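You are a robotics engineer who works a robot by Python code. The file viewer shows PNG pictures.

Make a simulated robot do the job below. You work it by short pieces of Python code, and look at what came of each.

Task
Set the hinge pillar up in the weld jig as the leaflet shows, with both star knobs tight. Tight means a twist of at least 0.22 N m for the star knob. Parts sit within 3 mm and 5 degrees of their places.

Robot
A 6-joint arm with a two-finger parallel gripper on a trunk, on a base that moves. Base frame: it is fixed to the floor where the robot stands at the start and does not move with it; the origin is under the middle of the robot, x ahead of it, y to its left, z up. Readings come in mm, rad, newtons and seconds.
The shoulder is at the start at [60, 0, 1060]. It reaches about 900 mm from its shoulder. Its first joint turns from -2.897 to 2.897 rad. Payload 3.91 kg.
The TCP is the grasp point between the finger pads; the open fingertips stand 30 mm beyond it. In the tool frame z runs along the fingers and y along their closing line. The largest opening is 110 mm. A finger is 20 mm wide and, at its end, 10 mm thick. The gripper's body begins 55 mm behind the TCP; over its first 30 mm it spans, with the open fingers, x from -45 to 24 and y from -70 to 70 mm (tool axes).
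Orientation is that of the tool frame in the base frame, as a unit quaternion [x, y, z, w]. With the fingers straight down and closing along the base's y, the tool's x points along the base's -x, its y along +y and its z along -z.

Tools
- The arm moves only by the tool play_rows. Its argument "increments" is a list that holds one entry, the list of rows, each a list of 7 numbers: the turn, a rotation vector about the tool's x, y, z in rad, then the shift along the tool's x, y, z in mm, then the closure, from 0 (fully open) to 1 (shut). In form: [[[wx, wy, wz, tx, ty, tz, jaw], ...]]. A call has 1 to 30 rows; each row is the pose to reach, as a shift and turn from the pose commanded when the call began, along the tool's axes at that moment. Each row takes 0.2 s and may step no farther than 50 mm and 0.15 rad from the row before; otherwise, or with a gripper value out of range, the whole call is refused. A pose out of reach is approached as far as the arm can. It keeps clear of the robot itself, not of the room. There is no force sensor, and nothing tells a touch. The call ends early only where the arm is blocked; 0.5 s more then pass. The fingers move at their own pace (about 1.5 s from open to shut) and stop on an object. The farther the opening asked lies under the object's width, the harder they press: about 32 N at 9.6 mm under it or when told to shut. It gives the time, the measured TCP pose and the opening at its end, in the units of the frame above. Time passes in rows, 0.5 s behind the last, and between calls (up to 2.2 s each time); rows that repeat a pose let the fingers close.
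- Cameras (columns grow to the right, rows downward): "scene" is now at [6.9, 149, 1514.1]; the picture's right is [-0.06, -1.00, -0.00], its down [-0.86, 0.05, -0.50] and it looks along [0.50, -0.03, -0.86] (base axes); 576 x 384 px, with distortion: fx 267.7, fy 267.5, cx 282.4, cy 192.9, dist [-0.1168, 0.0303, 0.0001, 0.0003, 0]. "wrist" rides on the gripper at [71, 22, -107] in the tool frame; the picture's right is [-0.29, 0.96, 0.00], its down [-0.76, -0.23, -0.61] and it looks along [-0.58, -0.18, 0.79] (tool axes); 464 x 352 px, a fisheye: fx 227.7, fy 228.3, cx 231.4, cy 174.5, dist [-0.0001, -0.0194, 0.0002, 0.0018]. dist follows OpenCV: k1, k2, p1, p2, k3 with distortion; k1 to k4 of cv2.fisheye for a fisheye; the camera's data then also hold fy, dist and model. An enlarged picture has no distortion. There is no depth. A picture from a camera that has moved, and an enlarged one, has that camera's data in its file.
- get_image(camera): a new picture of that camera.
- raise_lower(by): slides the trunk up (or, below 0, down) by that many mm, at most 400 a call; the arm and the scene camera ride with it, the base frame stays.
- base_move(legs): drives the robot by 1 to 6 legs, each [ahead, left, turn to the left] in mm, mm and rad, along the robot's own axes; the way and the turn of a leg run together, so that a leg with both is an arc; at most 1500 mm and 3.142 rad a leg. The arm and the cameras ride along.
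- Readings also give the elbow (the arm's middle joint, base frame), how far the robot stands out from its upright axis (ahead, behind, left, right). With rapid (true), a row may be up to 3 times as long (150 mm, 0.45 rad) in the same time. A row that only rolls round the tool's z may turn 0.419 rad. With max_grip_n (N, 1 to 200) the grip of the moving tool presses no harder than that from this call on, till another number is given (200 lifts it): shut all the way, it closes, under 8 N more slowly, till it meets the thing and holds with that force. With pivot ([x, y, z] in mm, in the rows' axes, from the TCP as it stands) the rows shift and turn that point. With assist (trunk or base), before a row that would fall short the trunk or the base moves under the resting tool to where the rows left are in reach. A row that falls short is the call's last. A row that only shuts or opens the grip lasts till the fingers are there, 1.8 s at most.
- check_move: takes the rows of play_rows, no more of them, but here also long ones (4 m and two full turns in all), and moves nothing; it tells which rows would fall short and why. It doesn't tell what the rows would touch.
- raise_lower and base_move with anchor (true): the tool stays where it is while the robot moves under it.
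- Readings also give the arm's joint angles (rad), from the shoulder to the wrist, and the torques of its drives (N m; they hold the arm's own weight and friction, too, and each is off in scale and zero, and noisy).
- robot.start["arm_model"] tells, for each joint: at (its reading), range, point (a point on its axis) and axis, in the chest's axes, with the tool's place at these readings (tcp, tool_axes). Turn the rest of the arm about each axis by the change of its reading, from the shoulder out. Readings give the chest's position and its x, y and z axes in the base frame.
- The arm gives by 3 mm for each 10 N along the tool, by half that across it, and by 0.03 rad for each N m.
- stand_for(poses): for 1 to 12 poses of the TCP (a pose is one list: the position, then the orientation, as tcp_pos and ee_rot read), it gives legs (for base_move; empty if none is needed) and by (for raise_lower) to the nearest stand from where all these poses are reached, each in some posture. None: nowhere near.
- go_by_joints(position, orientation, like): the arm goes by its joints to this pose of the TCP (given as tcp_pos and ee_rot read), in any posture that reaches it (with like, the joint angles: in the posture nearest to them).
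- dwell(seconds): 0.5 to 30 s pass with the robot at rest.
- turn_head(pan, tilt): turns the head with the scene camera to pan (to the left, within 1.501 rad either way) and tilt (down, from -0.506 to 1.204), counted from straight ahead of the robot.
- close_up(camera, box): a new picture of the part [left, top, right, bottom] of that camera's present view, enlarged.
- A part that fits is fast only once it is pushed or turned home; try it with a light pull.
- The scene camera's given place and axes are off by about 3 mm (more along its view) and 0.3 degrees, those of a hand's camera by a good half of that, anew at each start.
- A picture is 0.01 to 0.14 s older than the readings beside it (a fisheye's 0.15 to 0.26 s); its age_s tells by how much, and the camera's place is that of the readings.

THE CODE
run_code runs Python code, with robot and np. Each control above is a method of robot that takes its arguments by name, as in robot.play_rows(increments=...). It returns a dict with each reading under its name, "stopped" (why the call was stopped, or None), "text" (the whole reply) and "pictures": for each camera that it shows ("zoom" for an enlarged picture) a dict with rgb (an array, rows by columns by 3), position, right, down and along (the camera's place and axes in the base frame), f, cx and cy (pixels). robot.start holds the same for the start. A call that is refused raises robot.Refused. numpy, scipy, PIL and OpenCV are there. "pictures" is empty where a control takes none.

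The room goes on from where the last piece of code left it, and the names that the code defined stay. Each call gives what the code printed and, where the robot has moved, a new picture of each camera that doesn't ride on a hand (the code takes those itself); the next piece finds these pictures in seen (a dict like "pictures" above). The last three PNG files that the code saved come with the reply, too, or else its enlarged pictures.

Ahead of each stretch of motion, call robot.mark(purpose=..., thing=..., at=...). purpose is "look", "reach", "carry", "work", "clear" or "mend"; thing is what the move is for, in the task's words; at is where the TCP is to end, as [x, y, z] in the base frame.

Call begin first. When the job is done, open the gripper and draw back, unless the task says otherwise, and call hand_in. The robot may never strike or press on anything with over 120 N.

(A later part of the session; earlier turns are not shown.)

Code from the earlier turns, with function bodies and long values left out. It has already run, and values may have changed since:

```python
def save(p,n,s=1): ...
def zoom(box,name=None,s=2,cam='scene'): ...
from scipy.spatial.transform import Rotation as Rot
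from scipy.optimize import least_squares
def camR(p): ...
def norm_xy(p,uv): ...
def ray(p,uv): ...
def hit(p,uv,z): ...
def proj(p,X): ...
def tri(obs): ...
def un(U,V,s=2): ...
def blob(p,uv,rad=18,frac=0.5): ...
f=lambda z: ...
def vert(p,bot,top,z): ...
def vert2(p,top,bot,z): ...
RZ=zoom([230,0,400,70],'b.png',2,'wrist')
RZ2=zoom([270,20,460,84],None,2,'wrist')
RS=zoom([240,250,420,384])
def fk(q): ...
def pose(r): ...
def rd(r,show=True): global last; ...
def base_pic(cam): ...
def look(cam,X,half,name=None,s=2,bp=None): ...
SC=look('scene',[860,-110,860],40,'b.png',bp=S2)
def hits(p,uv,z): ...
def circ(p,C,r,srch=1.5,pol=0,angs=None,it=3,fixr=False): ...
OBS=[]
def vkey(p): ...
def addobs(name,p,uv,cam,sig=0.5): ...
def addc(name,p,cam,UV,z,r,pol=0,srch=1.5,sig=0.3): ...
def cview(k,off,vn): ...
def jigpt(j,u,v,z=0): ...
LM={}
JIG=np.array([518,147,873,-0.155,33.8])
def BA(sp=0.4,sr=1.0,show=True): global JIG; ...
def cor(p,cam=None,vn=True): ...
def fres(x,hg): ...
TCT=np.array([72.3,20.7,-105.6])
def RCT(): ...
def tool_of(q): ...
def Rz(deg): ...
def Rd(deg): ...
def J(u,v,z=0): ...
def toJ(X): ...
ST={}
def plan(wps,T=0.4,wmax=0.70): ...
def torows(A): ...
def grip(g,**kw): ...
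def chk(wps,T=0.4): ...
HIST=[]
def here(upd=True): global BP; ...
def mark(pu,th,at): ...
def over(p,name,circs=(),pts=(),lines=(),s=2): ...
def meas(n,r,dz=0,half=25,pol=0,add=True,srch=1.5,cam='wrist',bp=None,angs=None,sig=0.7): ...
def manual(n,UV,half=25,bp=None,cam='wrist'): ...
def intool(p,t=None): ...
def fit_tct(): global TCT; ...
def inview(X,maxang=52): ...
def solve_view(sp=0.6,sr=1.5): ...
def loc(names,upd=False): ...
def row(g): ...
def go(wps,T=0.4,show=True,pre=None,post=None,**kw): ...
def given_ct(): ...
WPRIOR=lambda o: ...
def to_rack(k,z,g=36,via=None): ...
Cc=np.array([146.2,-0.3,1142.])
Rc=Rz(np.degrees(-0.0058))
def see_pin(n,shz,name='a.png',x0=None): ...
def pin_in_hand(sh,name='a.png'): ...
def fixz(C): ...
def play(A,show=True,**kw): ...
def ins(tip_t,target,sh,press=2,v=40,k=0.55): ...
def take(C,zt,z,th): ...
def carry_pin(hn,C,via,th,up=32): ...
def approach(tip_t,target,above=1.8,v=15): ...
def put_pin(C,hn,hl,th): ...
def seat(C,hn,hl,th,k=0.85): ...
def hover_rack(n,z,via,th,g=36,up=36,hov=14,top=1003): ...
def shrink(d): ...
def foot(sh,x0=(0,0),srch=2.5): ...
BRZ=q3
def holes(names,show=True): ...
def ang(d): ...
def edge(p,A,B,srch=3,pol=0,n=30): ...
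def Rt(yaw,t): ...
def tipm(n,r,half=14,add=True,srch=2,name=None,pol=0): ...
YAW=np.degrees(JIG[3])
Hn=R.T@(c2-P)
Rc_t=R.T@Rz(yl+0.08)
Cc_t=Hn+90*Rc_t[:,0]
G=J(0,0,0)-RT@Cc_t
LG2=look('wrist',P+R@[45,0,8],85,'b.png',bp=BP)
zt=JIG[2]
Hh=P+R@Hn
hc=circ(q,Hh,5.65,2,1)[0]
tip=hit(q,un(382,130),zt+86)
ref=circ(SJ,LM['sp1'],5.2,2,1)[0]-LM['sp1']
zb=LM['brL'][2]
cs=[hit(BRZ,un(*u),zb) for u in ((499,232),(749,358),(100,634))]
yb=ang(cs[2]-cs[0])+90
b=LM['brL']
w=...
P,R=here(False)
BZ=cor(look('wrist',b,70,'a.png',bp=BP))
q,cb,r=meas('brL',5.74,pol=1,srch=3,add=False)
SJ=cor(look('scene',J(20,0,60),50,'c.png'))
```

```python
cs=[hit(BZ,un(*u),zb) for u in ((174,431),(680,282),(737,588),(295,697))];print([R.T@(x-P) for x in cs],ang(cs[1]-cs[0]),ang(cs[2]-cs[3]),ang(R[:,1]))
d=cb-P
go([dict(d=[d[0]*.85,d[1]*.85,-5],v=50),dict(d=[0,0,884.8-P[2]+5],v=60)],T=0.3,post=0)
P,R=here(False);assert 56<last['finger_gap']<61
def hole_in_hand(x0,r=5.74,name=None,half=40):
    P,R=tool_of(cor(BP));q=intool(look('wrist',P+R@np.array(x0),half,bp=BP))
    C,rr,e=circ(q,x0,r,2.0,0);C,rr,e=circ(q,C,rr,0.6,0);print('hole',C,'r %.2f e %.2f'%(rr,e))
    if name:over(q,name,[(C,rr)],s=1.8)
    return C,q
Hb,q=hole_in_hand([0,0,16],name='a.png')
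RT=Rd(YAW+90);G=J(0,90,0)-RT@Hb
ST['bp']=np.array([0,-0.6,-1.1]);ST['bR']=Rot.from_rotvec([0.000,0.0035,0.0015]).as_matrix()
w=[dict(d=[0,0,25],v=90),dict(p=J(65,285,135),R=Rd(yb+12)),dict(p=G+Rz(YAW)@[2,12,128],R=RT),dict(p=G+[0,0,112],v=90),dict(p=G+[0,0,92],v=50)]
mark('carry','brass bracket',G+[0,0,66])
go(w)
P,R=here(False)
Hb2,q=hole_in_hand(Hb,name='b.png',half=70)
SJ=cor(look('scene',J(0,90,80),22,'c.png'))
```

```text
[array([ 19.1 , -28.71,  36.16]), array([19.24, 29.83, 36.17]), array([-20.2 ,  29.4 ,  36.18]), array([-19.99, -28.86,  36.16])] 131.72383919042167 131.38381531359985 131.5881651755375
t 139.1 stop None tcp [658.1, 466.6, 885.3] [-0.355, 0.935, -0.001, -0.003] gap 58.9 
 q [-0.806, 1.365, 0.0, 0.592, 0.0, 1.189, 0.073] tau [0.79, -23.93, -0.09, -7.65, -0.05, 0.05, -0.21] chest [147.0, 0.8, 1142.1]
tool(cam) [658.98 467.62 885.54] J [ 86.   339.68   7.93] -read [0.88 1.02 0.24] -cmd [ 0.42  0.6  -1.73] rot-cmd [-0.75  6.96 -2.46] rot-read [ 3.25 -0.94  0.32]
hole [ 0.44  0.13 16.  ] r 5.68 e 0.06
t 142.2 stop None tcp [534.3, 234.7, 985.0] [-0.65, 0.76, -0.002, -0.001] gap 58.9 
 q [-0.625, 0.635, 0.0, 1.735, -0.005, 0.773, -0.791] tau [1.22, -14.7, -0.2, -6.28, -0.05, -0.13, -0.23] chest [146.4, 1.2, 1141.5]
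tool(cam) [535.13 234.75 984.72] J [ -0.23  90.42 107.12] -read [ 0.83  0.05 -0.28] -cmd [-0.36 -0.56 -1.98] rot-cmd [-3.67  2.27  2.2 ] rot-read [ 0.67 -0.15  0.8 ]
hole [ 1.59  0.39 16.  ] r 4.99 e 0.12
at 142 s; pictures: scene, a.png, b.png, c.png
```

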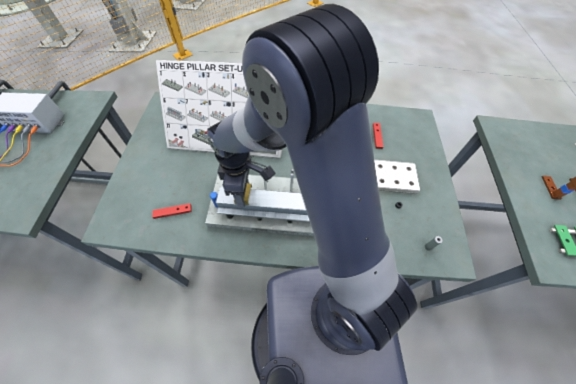

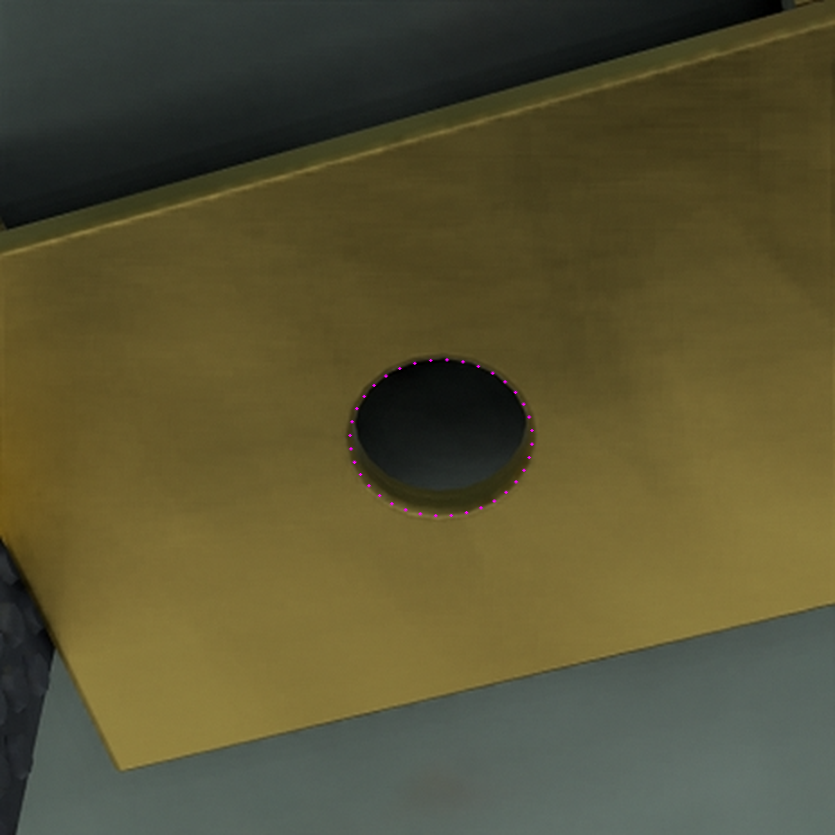

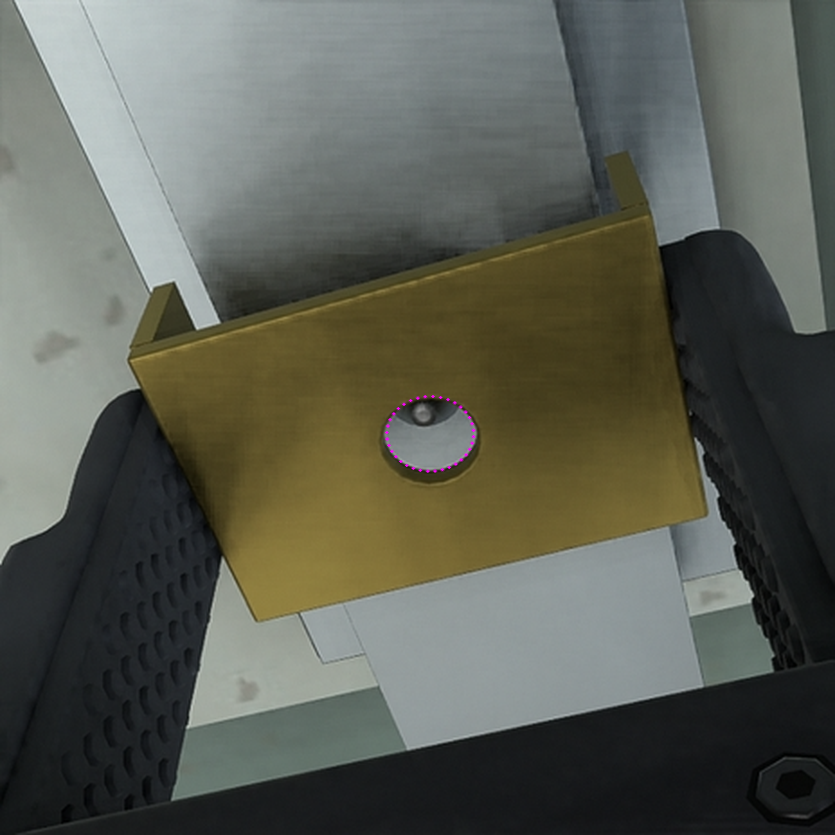

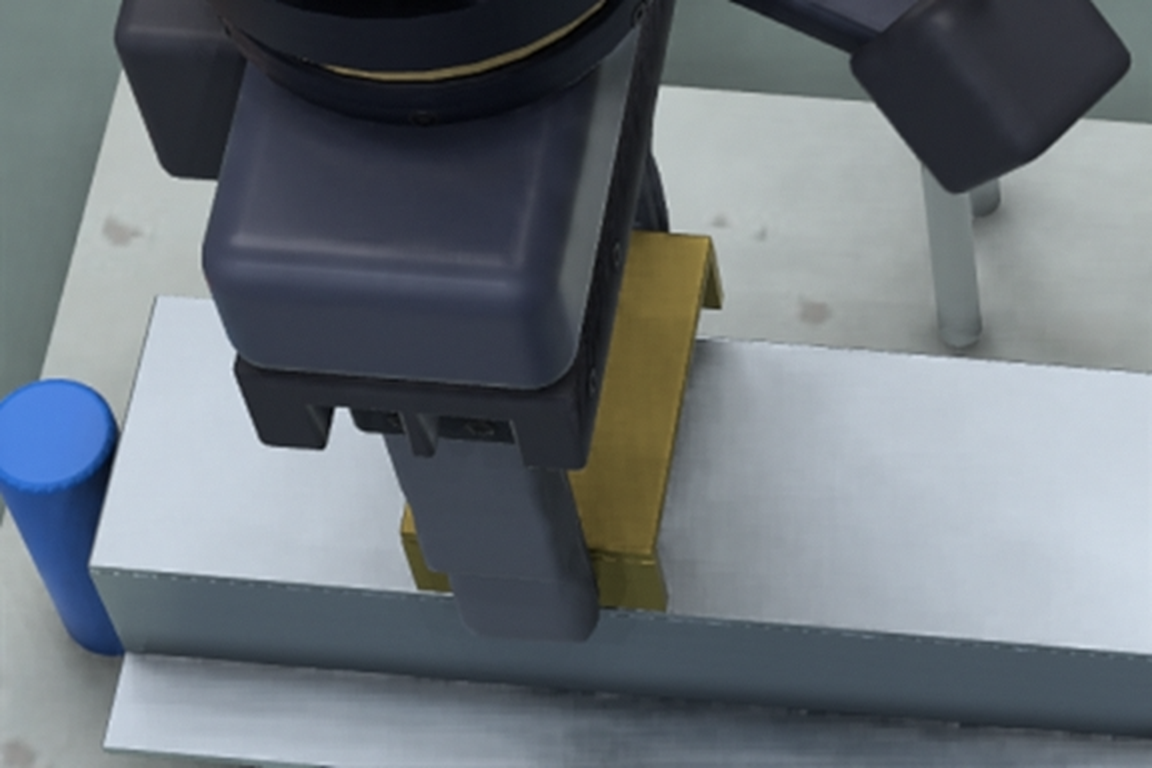

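```python
cs=np.array([hit(q,un(*u,1.8),16) for u in ((130,359),(650,213),(707,515),(258,621))]);print(cs,cs.mean(0))
print('tip',hit(q,un(423,413,1.8),21.1))
print('legs inner',[hit(q,un(*u,1.8),34.3) for u in ((174,282),(607,157))],'outer',[hit(q,un(*u,1.8),34.3) for u in ((153,288),(627,152))])
Zc=intool(look('wrist',P+R@[30,0,44],80,bp=BP))
for y in (-26,26):
    A,B,e=edge(Zc,[40,y,44],[85,y,44],2);print(A,B,e)
print([hit(q,un(*u,1.8),44) for u in ((347,604),(407,749),(667,527),(704,685))])
```

```text
[[ 20.36 -28.53  16.  ]
 [ 20.25  29.36  16.  ]
 [-18.93  29.19  16.  ]
 [-18.83 -28.73  16.  ]] [ 0.71  0.32 16.  ]
tip [ 1.64 -0.4  21.1 ]
legs inner [array([ 20.54, -26.33,  34.3 ]), array([20.34, 27.16, 34.3 ])] outer [array([ 20.55, -29.1 ,  34.3 ]), array([20.24, 29.46, 34.3 ])]
[ 40.   -25.82  44.  ] [ 85.   -25.78  44.  ] 0.014712595898167771
[40.   25.31 44.  ] [85.   25.23 44.  ] 0.013099720759082167
[array([-40.58, -25.42,  44.  ]), array([-74.04, -25.9 ,  44.  ]), array([-40.37,  25.1 ,  44.  ]), array([-73.89,  25.45,  44.  ])]
at 142 s; pictures: 460_zoom.png
```

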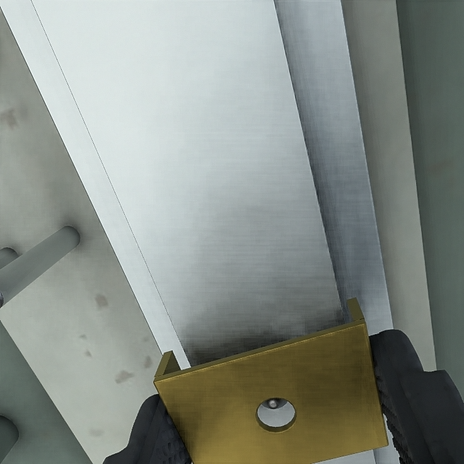

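```python
d=R@np.array([0.8,-0.6,0]);mark('carry','brass bracket',G+[0,0,66])
go([dict(d=[d[0],d[1],-6],v=20),dict(d=[0,0,-19.5],v=30)],T=0.3)
P,R=here(False)
Zc=intool(look('wrist',P+R@[10,0,20],80,'a.png',bp=BP))
for z in (19,20,21):
    es=[edge(Zc,[40,y,z],[75,y,z],2) for y in (-26,26)];print(z,es[0][0][1],es[1][0][1],es[1][0][1]-es[0][0][1])
```

```text
t 143.9 stop None tcp [535.9, 233.2, 960.9] [-0.65, 0.76, -0.003, -0.001] gap 58.9 
 q [-0.623, 0.691, 0.0, 1.744, -0.009, 0.707, -0.792] tau [1.3, -13.33, -0.01, -5.53, -0.32, -0.19, -0.17] chest [146.2, 1.2, 1141.5]
tool(cam) [535.96 234.76 961.64] J [ 0.58 90.56 84.03] -read [0.06 1.56 0.74] -cmd [-0.    0.33  0.43] rot-cmd [-4.4   0.38  1.79] rot-read [ 1.46 -0.74  0.4 ]
19 -24.674033004140373 26.592343802835607 51.266376806975984
20 -25.040420787326088 26.6561528134108 51.69657360073688
21 -25.40562270421888 26.68198267822972 52.0876053824486
at 144 s; pictures: scene, a.png
```

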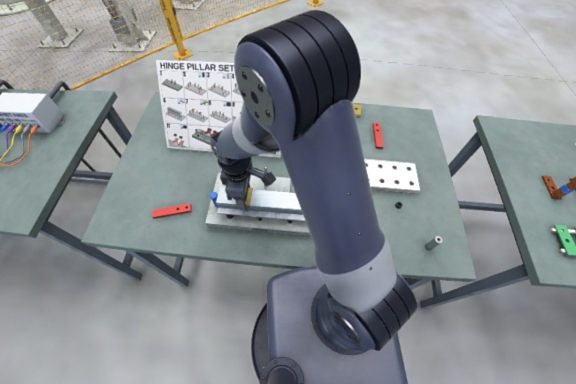

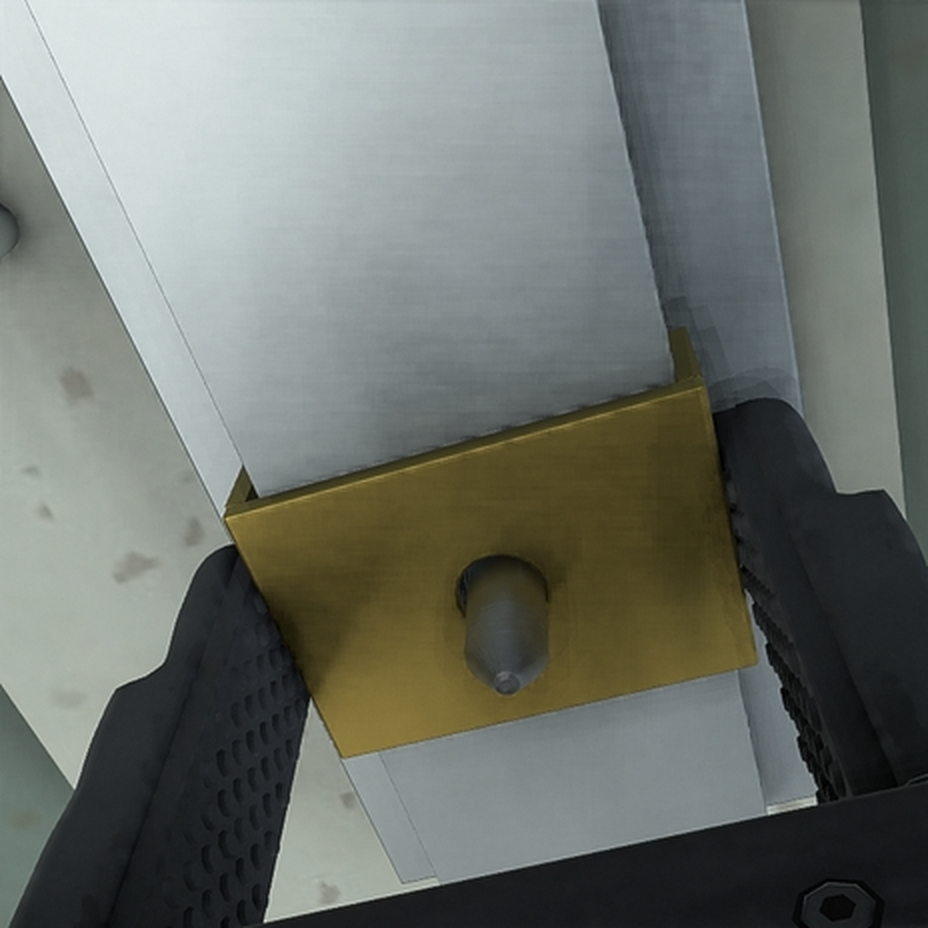

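```python
save(BP,'a.png',2)
print(proj(BP,[327,13,960]),proj(BP,[327,13,890]),proj(BP,[290,150,890]))
CZ=cor(zoom([420,90,464,200],'b.png',2,'wrist'))
print(toJ(LM['brR']),LM['brR'],LM['bu2'])
```

```text
[[122.11 458.63]] [[ 334.88 -141.1 ]] [[426.62 -31.13]]
[ 477.81 -268.03   -7.83] [ 951.8  -193.5   869.78] [1000.97   65.84  860.95]
at 144 s; pictures: a.png, b.png
```

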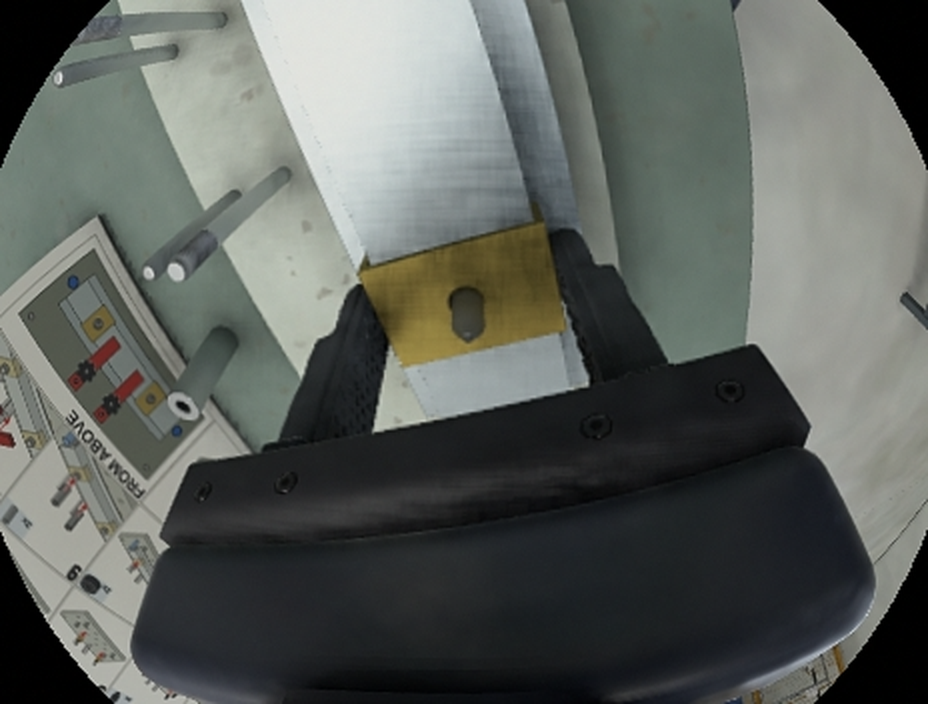

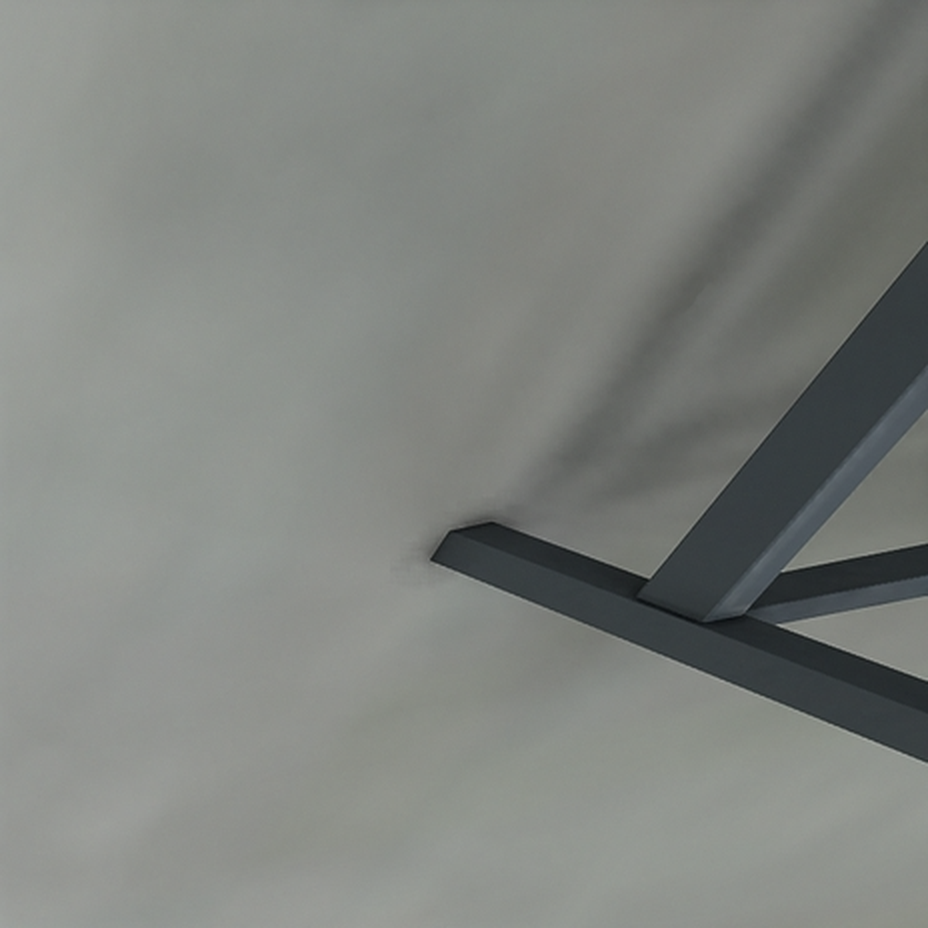

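```python
CZ=cor(zoom([330,0,440,40],'b.png',2,'wrist'))
tipm('studL',3,pol=-1);q,c_,r_=meas('sp1',5.5,pol=1,srch=2.5,half=18);over(q,'a.png',[(c_,r_)],s=1.6)
```

```text
studL [-0.69  1.07  0.  ] r 3.15 e 0.35
sp1 d [0.67 1.35 0.  ] r 4.51 e 0.07
at 144 s; pictures: b.png, a.png
```

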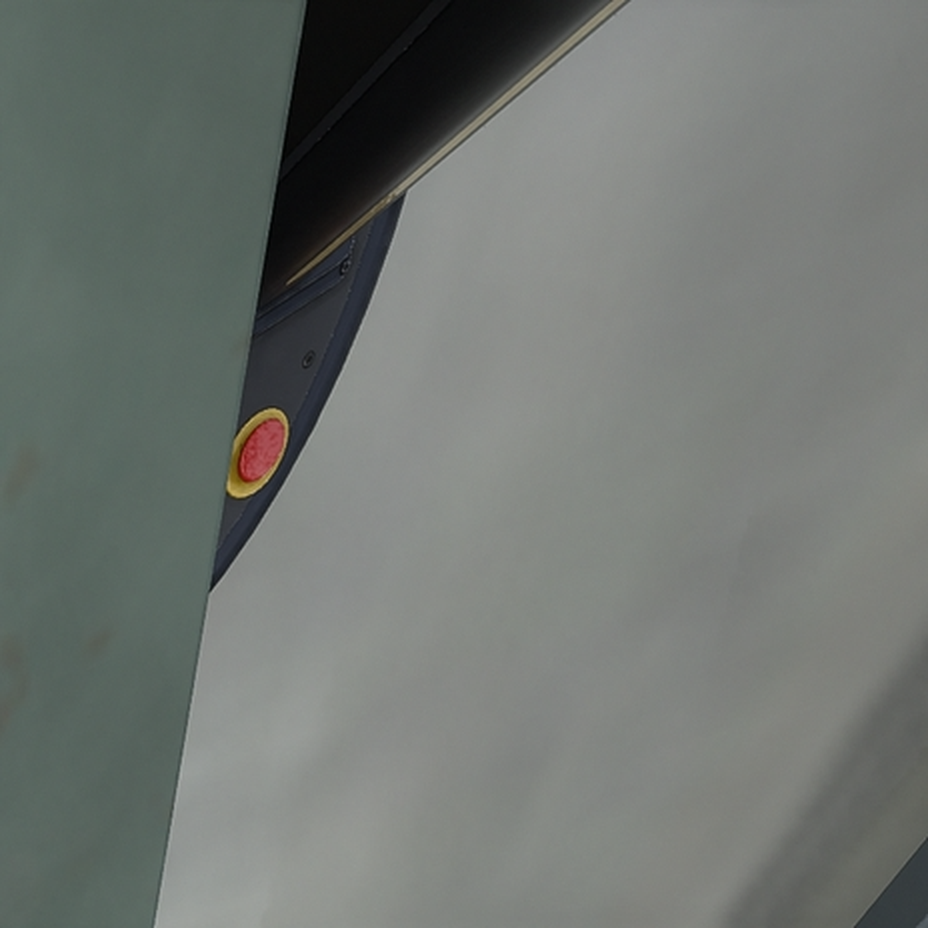

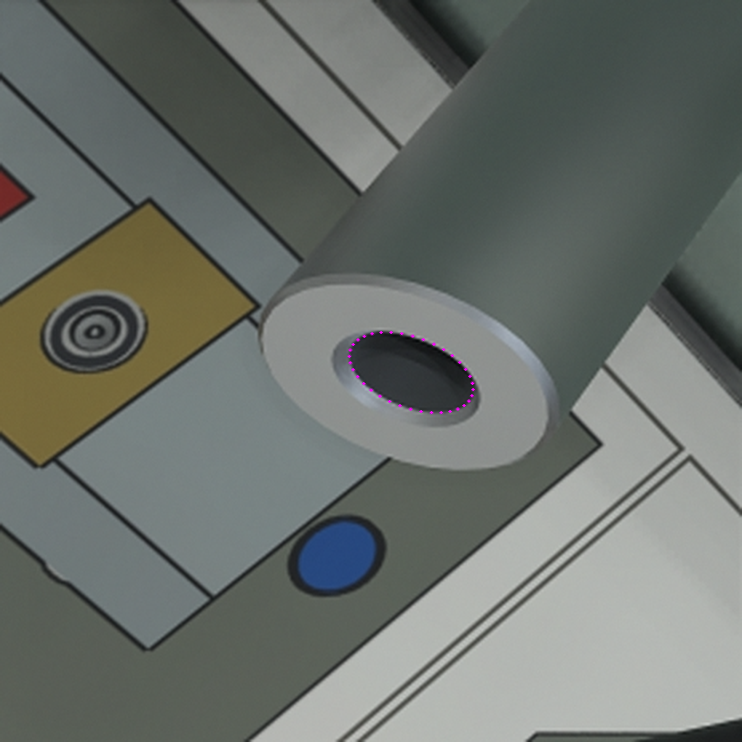

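```python
OBS[:]=[o for o in OBS if not(o[1]==vkey(BP) and o[0]=='sp1')]
qs=cor(RS);qw=cor(RZ);qw2=cor(RZ2)
for z in (880,890):
    Pp=np.array([hit(qs,un(*u),z) for u in [(484,261),(487,415),(597,540)]]);Q=np.array([hit(qw2,un(*u),z) for u in [(317,143),(390,283),(540,235)]])
    print(z,least_squares(lambda c:np.linalg.norm(Pp[:,:2]-c[:2],axis=1)-c[2],[60,0,80]).x,least_squares(lambda c:np.linalg.norm(Q[:,:2]-c[:2],axis=1)-c[2],[60,0,80]).x)
print('right sil',[hit(qs,un(*u),882) for u in ((935,495),(1003,765))],'front',[hit(qs,un(*u),882) for u in ((560,76),(690,80),(250,145),(232,200))])
for y in (-100,-105,-110):
    o_=[]
    for u in ((365,100),(380,197),(396,180),(415,60),(470,60)):
        o,d=ray(qw,un(*u));o_.append(np.round((o+d*(y-o[1])/d[1])[[0,2]]))
    print(y,o_)
for x in (165,175):
    o_=[]
    for u in ((470,325),(527,313),(545,303),(560,270)):
        o,d=ray(qw,un(*u));o_.append(np.round((o+d*(x-o[0])/d[0])[[1,2]]))
    print('x',x,o_)
```

```text
880 [60.65 -2.94 78.13] [56.66  7.69 79.01]
890 [59.85 -0.6  76.91] [60.25  0.13 76.91]
right sil [array([  -0.56, -104.73,  882.  ]), array([ -87.44, -105.13,  882.  ])] front [array([175.57,  21.24, 882.  ]), array([170.38, -38.81, 882.  ]), array([152.2, 166.4, 882. ]), array([128.76, 175.19, 882.  ])]
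-100 [array([ 91., 804.]), array([120., 820.]), array([120., 834.]), array([ 97., 846.]), array([111., 884.])]
-105 [array([ 94., 817.]), array([122., 832.]), array([122., 846.]), array([ 99., 858.]), array([113., 895.])]
-110 [array([ 97., 830.]), array([124., 844.]), array([124., 858.]), array([102., 869.]), array([115., 905.])]
x 165 [array([-47., 788.]), array([ 16., 717.]), array([ 12., 738.]), array([-60., 875.])]
x 175 [array([-133.,  963.]), array([-94., 919.]), array([-96., 932.]), array([-141., 1018.])]
at 144 s; pictures: none, as the robot has not moved
```

```python
qs=cor(SC);cs=np.array([hit(qs,un(*u),868.7) for u in ((683,179),(776,194),(763,285),(668,271))]);print(cs,cs.mean(0),ang(cs[0]-cs[3]),ang(cs[1]-cs[2]),ang(cs[0]-cs[1])-90,ang(cs[3]-cs[2])-90)
h_=[h for h in HIST if np.allclose(h[2],[836.6,-9.6,924.3])][0]
p_=dict(BP);p_.update(position=h_[0],right=h_[1][:,0],down=h_[1][:,1],along=h_[1][:,2]);p_=cor(p_)
print([toJ(hit(p_,un(*u),853)) for u in ((683,0),(707,308),(833,30),(833,268),(848,277))])
print([toJ(x) for x in ([890.5,93.7,1104],[733,121.6,851])])
SC2=cor(look('scene',[900,-80,860],40,'a.png'))
```

```text
[[ 985.99 -183.45  868.7 ]
 [ 974.16 -221.82  868.7 ]
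 [ 919.75 -204.58  868.7 ]
 [ 930.48 -166.19  868.7 ]] [ 952.59 -194.01  868.7 ] -17.266453447022148 -17.578590289369956 -17.137749008969166 -15.623682500303062
[array([257.02,   7.11, -24.61]), array([405.15,   3.13, -24.61]), array([268.68,  91.03, -24.61]), array([400.06,  90.78, -24.61]), array([409.17, 105.95, -24.61])]
[array([372.71,   6.19, 226.39]), array([212.79,   9.33, -26.61])]
at 144 s; pictures: a.png
```

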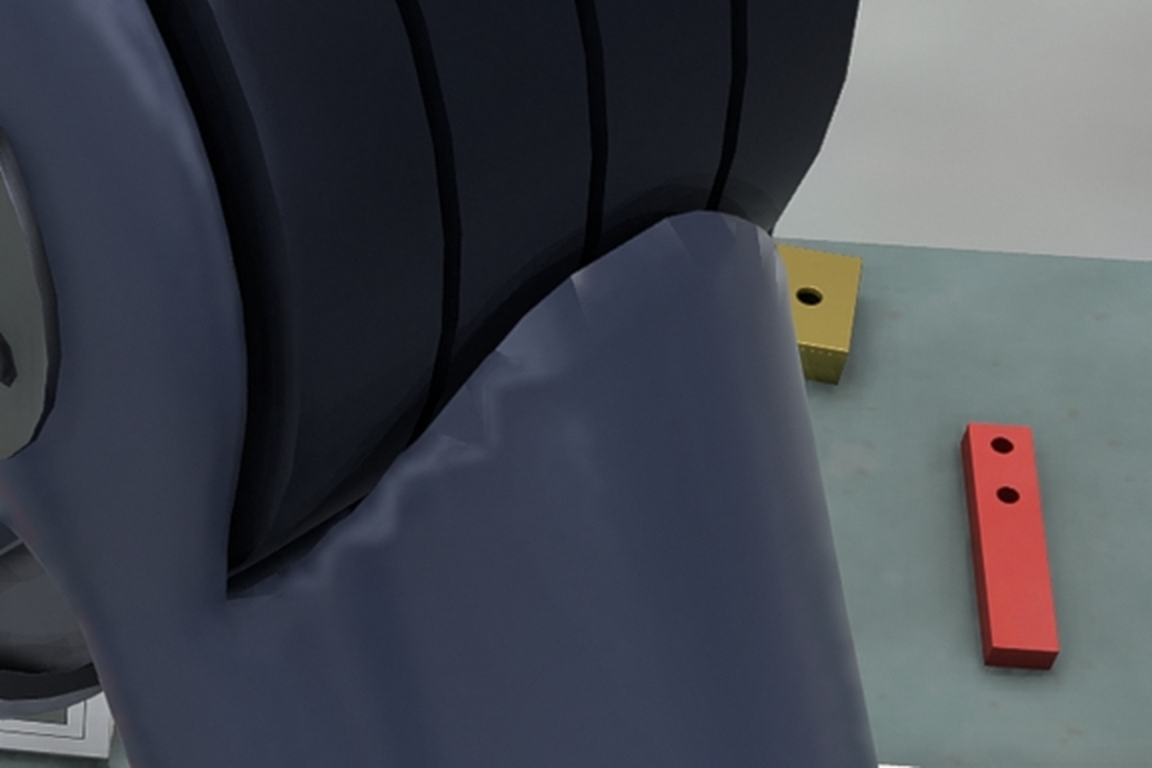

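```python
b=np.array([952.3,-193.8,868.7]);LM['brR']=b.copy();yb=72.6
w=[dict(d=[0,0,58],v=130),dict(p=J(150,-40,135),R=Rd(yb+4)),dict(p=[b[0]-88-50,b[1]+20+22,975],R=Rd(yb),g=78,v=220),dict(p=[b[0]-88,b[1]+20,950],v=90)]
chk(w);mark('reach','brass bracket',[b[0],b[1],885])
go(w,pre=74)
def bmove(a,l):
    global Cc,Rc
    c0=np.array(last['chest position']);y0=last['chest axes'][0][1];o0=np.array(last['robot x, y, heading'])
    r=rd(robot.base_move(legs=[[a,l,0]]));c1=np.array(r['chest position']);y1=r['chest axes'][0][1]
    print('chest moved',c1-c0,'odo',np.array(r['robot x, y, heading'])-o0,'dyaw',y1-y0)
    D=Rz(np.degrees(y1-y0));dd=np.r_[(c1-c0)[:2],0]
    ST['P']=Cc+dd+D@(ST['P']-Cc);ST['R']=D@ST['R'];Cc=Cc+dd;Rc=D@Rc
    return r
r=bmove(88,-20)
P,R=here(False);save(BP,'a.png',2)
q,cb,r=meas('brR',5.74,pol=1,srch=4,add=False);print(R.T@(cb-P))
```

```text
19 every row is in reach
t 149.3 stop None tcp [864.0, -174.7, 949.4] [-0.593, 0.805, 0.002, 0.003] gap 77.9 
 q [0.253, 1.384, 0.0, 0.349, 0.005, 1.407, -1.531] tau [0.71, -25.56, -0.14, -8.31, -0.14, -0.12, -0.13] chest [147.6, 0.2, 1141.5]
t 150.7 stop None tcp [949.2, -193.9, 950.3] [-0.593, 0.805, 0.002, 0.003] gap 77.9 
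 q [0.253, 1.384, 0.0, 0.347, 0.005, 1.407, -1.531] tau [0.76, -25.06, -0.21, -8.9, -0.16, 0.02, -0.15] chest [232.9, -19.9, 1142.1]
chest moved [ 85.3 -20.1   0.6] odo [ 89.8 -16.7  -0. ] dyaw 0.0
tool(cam) [ 949.05 -193.3   950.01] J [ 475.06 -268.26   72.4 ] -read [-0.15  0.6  -0.29] -cmd [-0.55  0.   -1.09] rot-cmd [5.61 2.83 6.98] rot-read [-1.16  1.79  2.79]
brR d [ 1.25 -0.17  0.  ] r 5.79 e 0.03
[-0.23 -4.58 81.31]
at 151 s; pictures: scene, a.png
```

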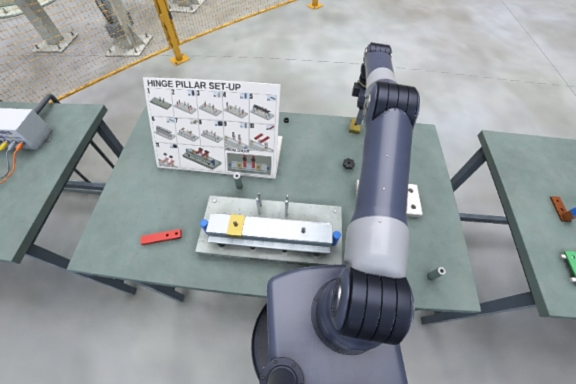

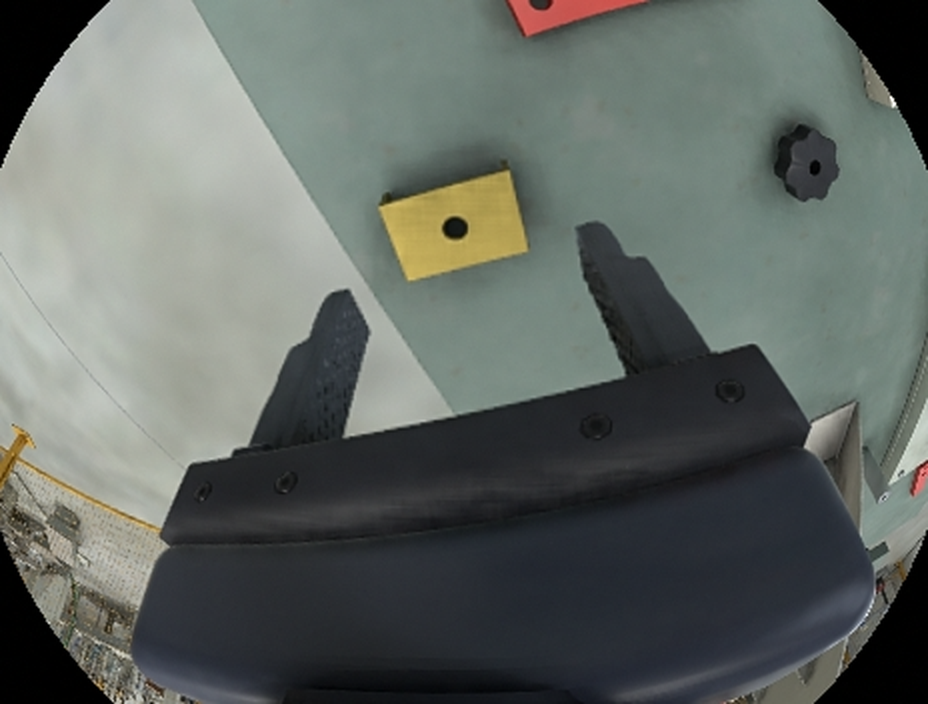

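```python
BZ=cor(look('wrist',cb,50,bp=BP));Rb=Rz(yb)
es=[edge(BZ,cb+Rb@[x,-24,0],cb+Rb@[x,24,0],2.5) for x in (-20,20)]+[edge(BZ,cb+Rb@[-16,y,0],cb+Rb@[16,y,0],2.5) for y in (-29,29)]
print([(round(ang(B-A),2),round(e,2)) for A,B,e in es]);yb=np.median([(ang(B-A)-yb+45)%90-45+yb for A,B,e in es]);print(yb)
ST['bp']=P-ST['P']+[0,0,-0.5];ST['bR']=Rot.from_rotvec([0.004,0.003,0.005]).as_matrix()
w=[dict(p=[cb[0],cb[1],920],R=Rd(yb),v=80),dict(p=[cb[0],cb[1],895],v=70)];chk(w)
go(w)
P,R=here(False)
Hb,q=hole_in_hand([0,0,P[2]-868.7],name='a.png',half=70)
```

```text
[(np.float64(162.05), 0.02), (np.float64(162.0), 0.02), (np.float64(72.11), 0.01), (np.float64(72.01), 0.03)]
72.03247002780078
6 every row is in reach
t 152.2 stop None tcp [953.9, -194.4, 894.7] [-0.59, 0.808, 0.001, 0.002] gap 77.9 
 q [0.251, 1.499, 0.0, 0.276, 0.005, 1.365, -1.52] tau [0.88, -25.5, -0.01, -8.18, -0.13, -0.14, -0.2] chest [232.8, -19.9, 1142.1]
tool(cam) [ 953.88 -194.42  894.81] J [ 480.01 -268.61   17.21] -read [-0.02 -0.02  0.11] -cmd [-0.21 -0.45 -1.78] rot-cmd [ 9.78  2.38 10.02] rot-read [1.81 1.45 0.81]
hole [ 1.31  0.62 26.11] r 5.73 e 0.06
at 152 s; pictures: scene, a.png
```

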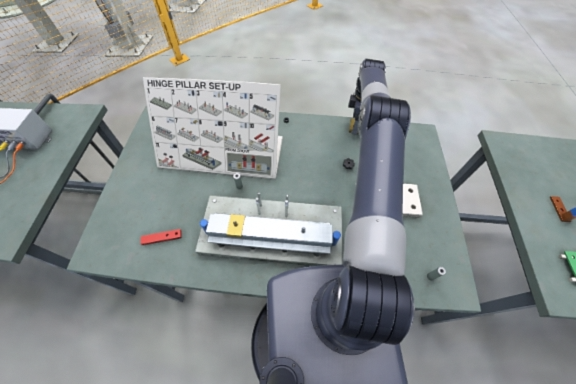

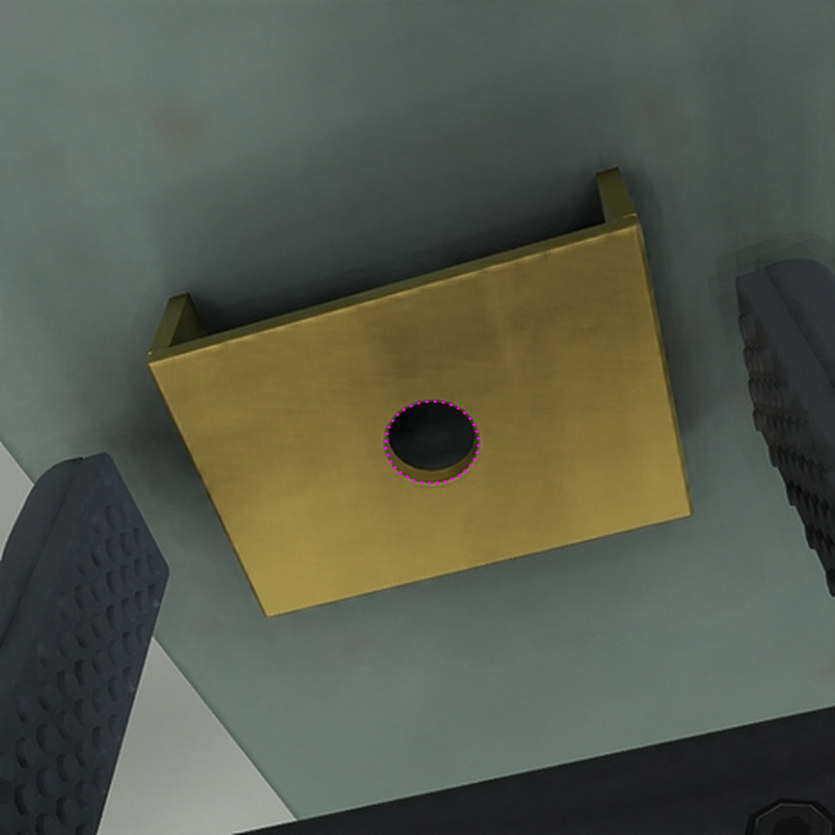

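```python
d=R@np.array([1.0,0.5,0])
go([dict(d=[d[0],d[1],-9.8],v=40)],T=0.3,post=0)
P,R=here(False);assert 56<last['finger_gap']<61
Hb,q=hole_in_hand([0,0,16.5])
RT=Rd(YAW+90);G=J(0,-90,0)-RT@Hb
ST['bp']=np.array([0,-0.3,-0.8]);ST['bR']=Rot.from_rotvec([0.004,0.003,0.005]).as_matrix()
w=[dict(d=[-3,1,28],v=70),dict(p=J(400,-240,110),v=170),dict(p=J(130,-130,140),R=RT),dict(p=G+Rz(YAW)@[8,-3,126]),dict(p=G+[0,0,112],v=90),dict(p=G+[0,0,93],v=50)]
chk(w);mark('carry','brass bracket',G+[0,0,66])
go(w)
P,R=here(False);print('tilt',Rot.from_matrix(R@RT.T).as_rotvec()*1e3)
Hb2,q=hole_in_hand(Hb,name='b.png',half=70)
Zc=intool(look('wrist',P+R@[30,0,44],80,bp=BP));zh=toJ(P)[2]-63
for y in (-26,26):
    A,B,e=edge(Zc,[40,y,zh],[70,y,zh],3);print(A,B,e)
```

```text
t 154.2 stop None tcp [952.4, -195.8, 884.7] [-0.587, 0.809, 0.003, 0.001] gap 58.9 
 q [0.253, 1.517, 0.0, 0.271, 0.003, 1.356, -1.515] tau [0.97, -25.61, -0.14, -8.84, -0.1, -0.08, -0.21] chest [232.8, -19.9, 1142.1]
tool(cam) [ 953.69 -195.4   885.69] J [ 479.97 -269.61    8.09] -read [1.29 0.4  0.99] -cmd [ 0.37 -0.62 -1.1 ] rot-cmd [9.62 4.89 3.96] rot-read [-0.41 -0.01  0.78]
hole [-1.23 -0.03 16.5 ] r 5.71 e 0.05
20 every row is in reach
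t 159.2 stop None tcp [505.2, 51.9, 988.2] [-0.65, 0.76, 0.001, 0.001] gap 58.9 
 q [-0.333, 0.305, 0.0, 2.306, 0.003, 0.529, -1.091] tau [1.26, -6.83, -0.02, -4.62, -0.15, -0.14, -0.22] chest [230.7, -20.1, 1141.6]
tool(cam) [504.89  52.53 988.11] J [ -1.85 -94.28 110.5 ] -read [-0.31  0.63 -0.09] -cmd [-2.27 -3.03  0.2 ] rot-cmd [6.05 1.79 4.74] rot-read [-0.77 -0.98 -0.17]
tilt [ 2.05 -1.2  -0.27]
hole [-0.01  0.17 16.5 ] r 5.05 e 0.12
[ 40.  -27.8  47.5] [ 70.   -27.72  47.5 ] 0.04176025161512542
[40.   24.11 47.5 ] [70.   24.03 47.5 ] 0.018379871835160433
at 159 s; pictures: scene, b.png
```

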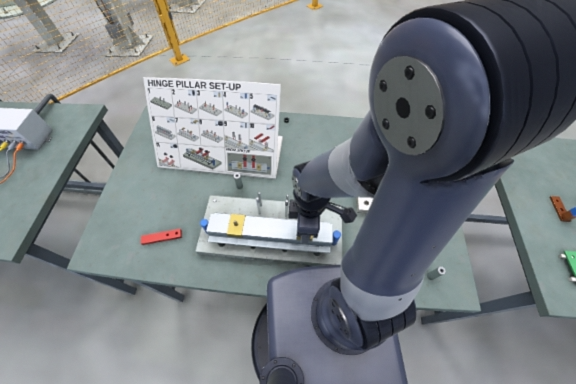

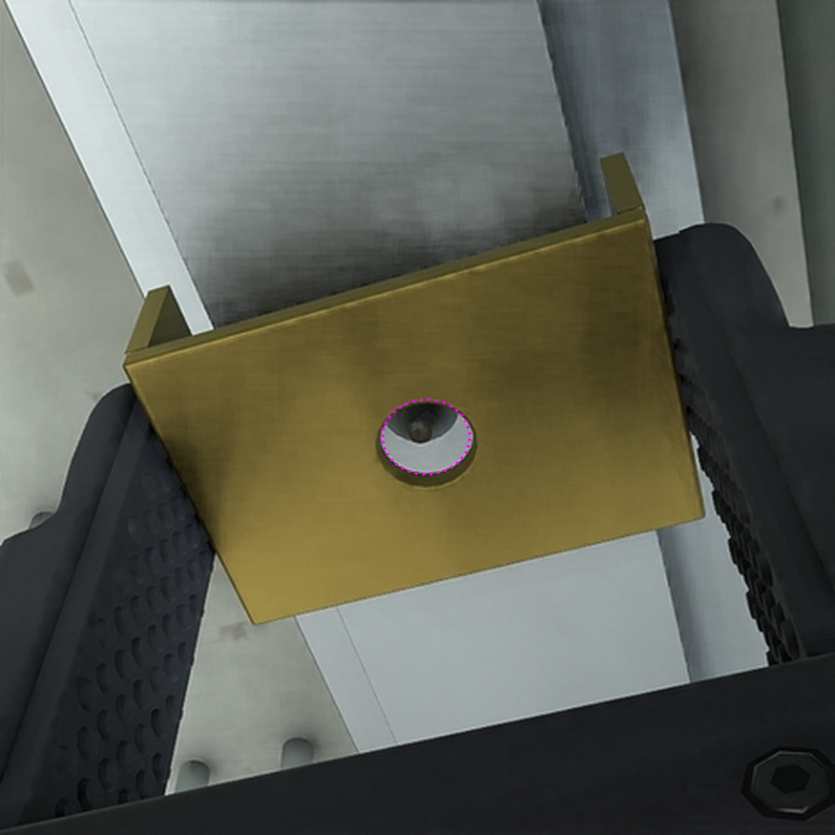

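```python
cs=np.array([hit(q,un(*u,1.8),16.5) for u in ((125,366),(646,219),(703,518),(254,624))]);cb=cs.mean(0)
tip=hit(q,un(420,432,1.8),toJ(P)[2]-86);print(cb,tip)
d=R@np.r_[(tip-cb)[:2],0];print(d);assert np.linalg.norm(d)<5
mark('carry','brass bracket',G+[0,0,66])
dz=66+17-toJ(P)[2]-1.5
go([dict(d=[d[0]*.9,d[1]*.9,-5],v=18),dict(d=[0,0,dz+5],v=30)],T=0.3)
P,R=here(False)
Zc=intool(look('wrist',P+R@[10,0,20],80,'a.png',bp=BP))
for z in (19,20,21):
    es=[edge(Zc,[40,y,z],[75,y,z],2) for y in (-26,26)];print(z,es[0][0][1],es[1][0][1],es[1][0][1]-es[0][0][1])
SG2=cor(look('scene',LM['bu2'],20,'b.png'))
print(circ(SG2,LM['bu2'],6.2,2.5)[0]-LM['bu2'])
```

```text
[-1.07  0.02 16.5 ] [-3.81 -1.62 24.5 ]
[2.04 2.45 0.01]
t 161.0 stop None tcp [507.7, 54.2, 961.1] [-0.65, 0.76, 0.002, 0.001] gap 58.9 
 q [-0.335, 0.426, 0.0, 2.307, 0.009, 0.407, -1.093] tau [0.07, -6.44, 0.07, -3.68, -0.01, -0.28, -0.14] chest [230.5, -20.3, 1141.8]
tool(cam) [507.95  55.86 960.97] J [  0.66 -90.51  83.36] -read [ 0.25  1.66 -0.13] -cmd [-1.04 -1.9   2.06] rot-cmd [10.72  3.38  2.72] rot-read [ 2.38 -0.67 -2.19]
19 -25.32505627955066 26.51512154014366 51.84017781969432
20 -25.632161992248893 26.58065139502415 52.212813387273044
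21 -26.06106543044983 26.622915222598227 52.68398065304805
[ 0.69 -0.57  0.  ]
at 161 s; pictures: scene, a.png, b.png
```

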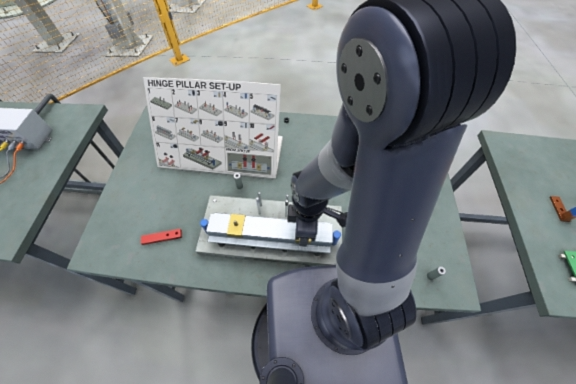

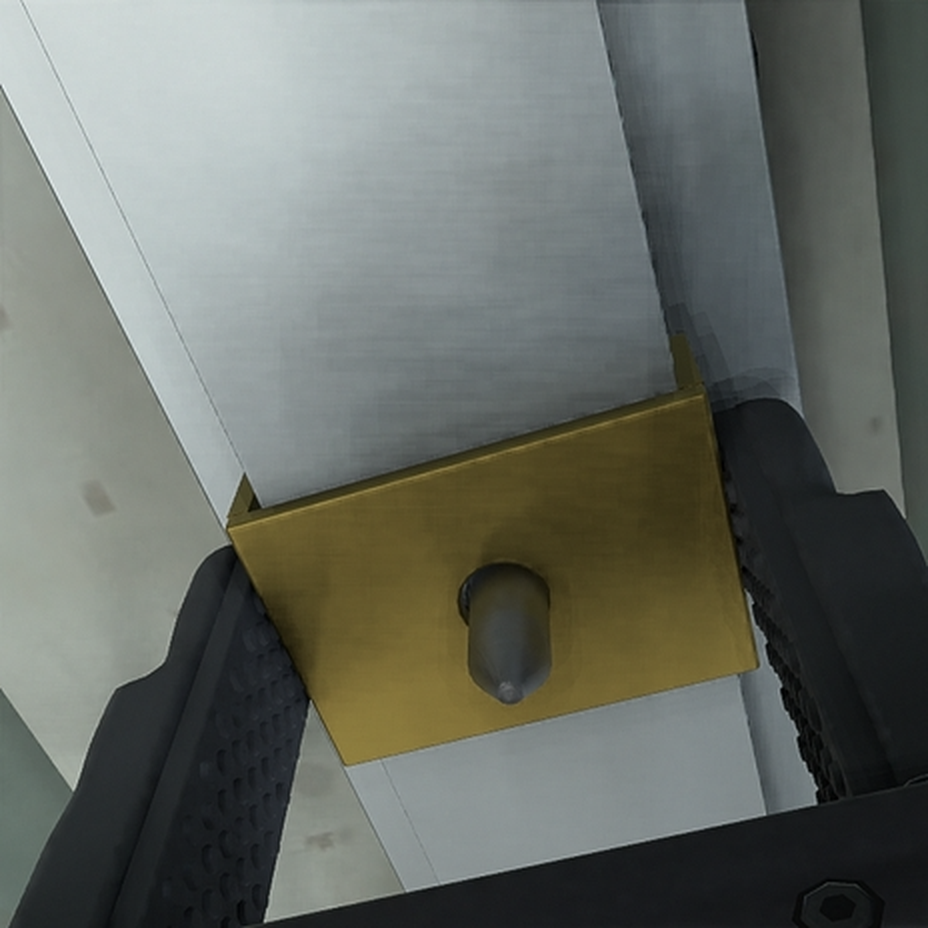

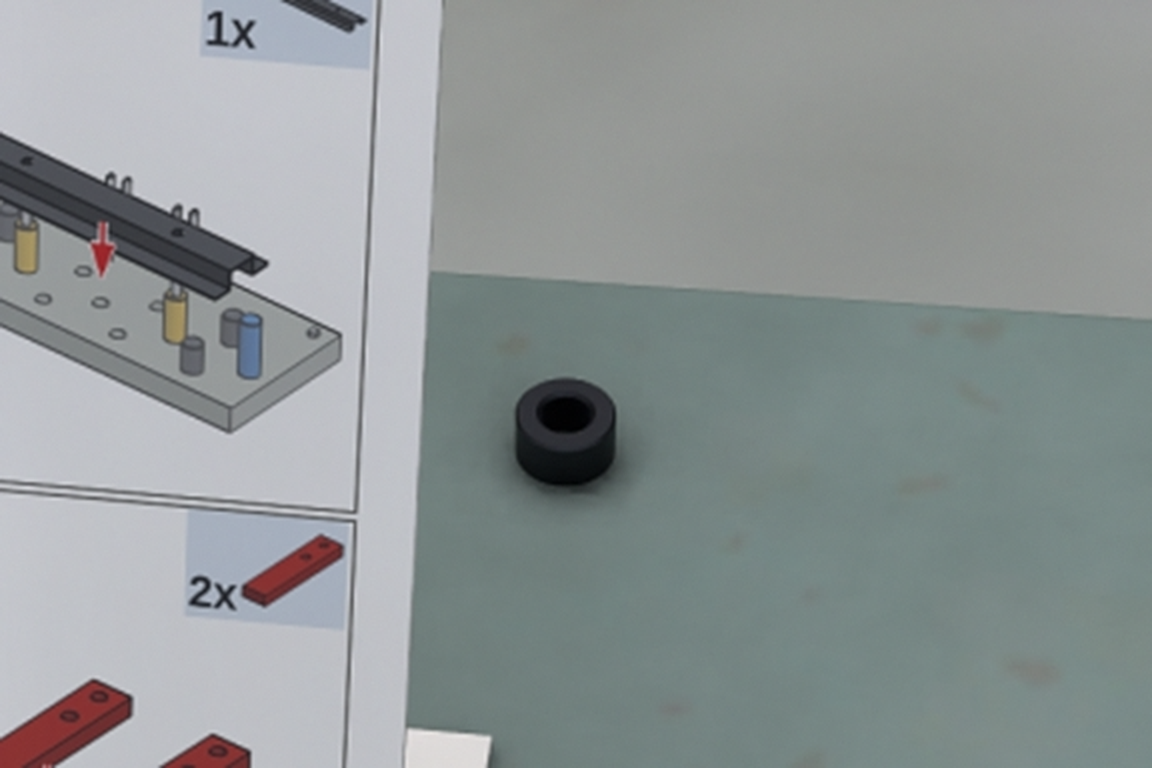

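```python
T_,r_,e_=circ(SG2,LM['bu2']+[0.7,-.6,-0.6],11,1.0,1,angs=np.arange(-80,85,5));print(T_,r_,e_)
for z in (848,850,852):
    print(z,circ(SG2,[T_[0],T_[1],z],r_,2,1,angs=np.arange(110,255,5),fixr=True))
print('bracket leg foot',[ (lambda o,d:(o+d*(20.1-o[0])/d[0]))(*ray(q,un(*u,1.8))) for u in ((165,286),(601,158))],cs[:2])
def armpts(P,R,q0=None):
    q0=np.array(q0 if q0 is not None else last['joint angles'],float)
    def f(x):
        q=np.r_[x[:2],0,x[2:]];t,Rf,_=fk(q);return np.r_[Cc+Rc@t-P,200*Rot.from_matrix(Rc@Rf@R.T).as_rotvec()]
    s=least_squares(f,np.r_[q0[:2],q0[3:]],bounds=([-2.86,-1.46,0.035,-2.86,-2,-3.0],[2.86,2.05,2.65,2.86,2,3.0]));q=np.r_[s.x[:2],0,s.x[2:]]
    return q,Cc+fk(q)[2]@Rc.T,np.abs(s.fun).max()
bu=T_.copy();bu[2]=860.8
RB=Rt(YAW+70,20);Gb=bu-RB@np.array([5,0,30]);Gb[2]=851.8-(RB@[10,0,30])[2]
q_,pts,e=armpts(Gb,RB);print(Gb,q_,e,[toJ(pts[i]) for i in (3,5,6)],toJ(Gb+RB@TCT))
print([toJ(Gb+RB@np.array([x,y,z])) for x in (-45,24) for y in (-70,70) for z in (-55,-110)])
```

```text
[1001.4    65.3   860.35] 10.49088485996795 0.027347827414891057
848 (array([1004.15,   65.08,  848.  ]), np.float64(10.49088485996795), 0.03684051133863342)
850 (array([1002.16,   65.25,  850.  ]), np.float64(10.49088485996795), 0.0380206138975403)
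852 (array([1000.17,   65.41,  852.  ]), np.float64(10.49088485996795), 0.0456992197749404)
bracket leg foot [array([ 20.1 , -26.53,  32.35]), array([20.1 , 26.91, 32.65])] [[ 18.56 -29.3   16.5 ]
 [ 18.65  29.35  16.5 ]]
[998.71  60.43 883.41] [-0.04  1.49  0.    0.37  0.33  1.12 -1.16] 2.2737367544323206e-13 [array([ 152.86, -133.43,  323.36]), array([460.8 , -75.78, 198.44]), array([468.99, -53.28, 132.66])] [ 429.65 -101.19   80.78]
[array([558.58, -11.77,  72.88]), array([552.15, -29.45, 124.56]), array([427.02,  36.1 ,  72.88]), array([420.59,  18.42, 124.56]), array([536.41, -72.7 ,  49.28]), array([529.98, -90.38, 100.96]), array([404.85, -24.83,  49.28]), array([398.42, -42.51, 100.96])]
at 161 s; pictures: none, as the robot has not moved
```

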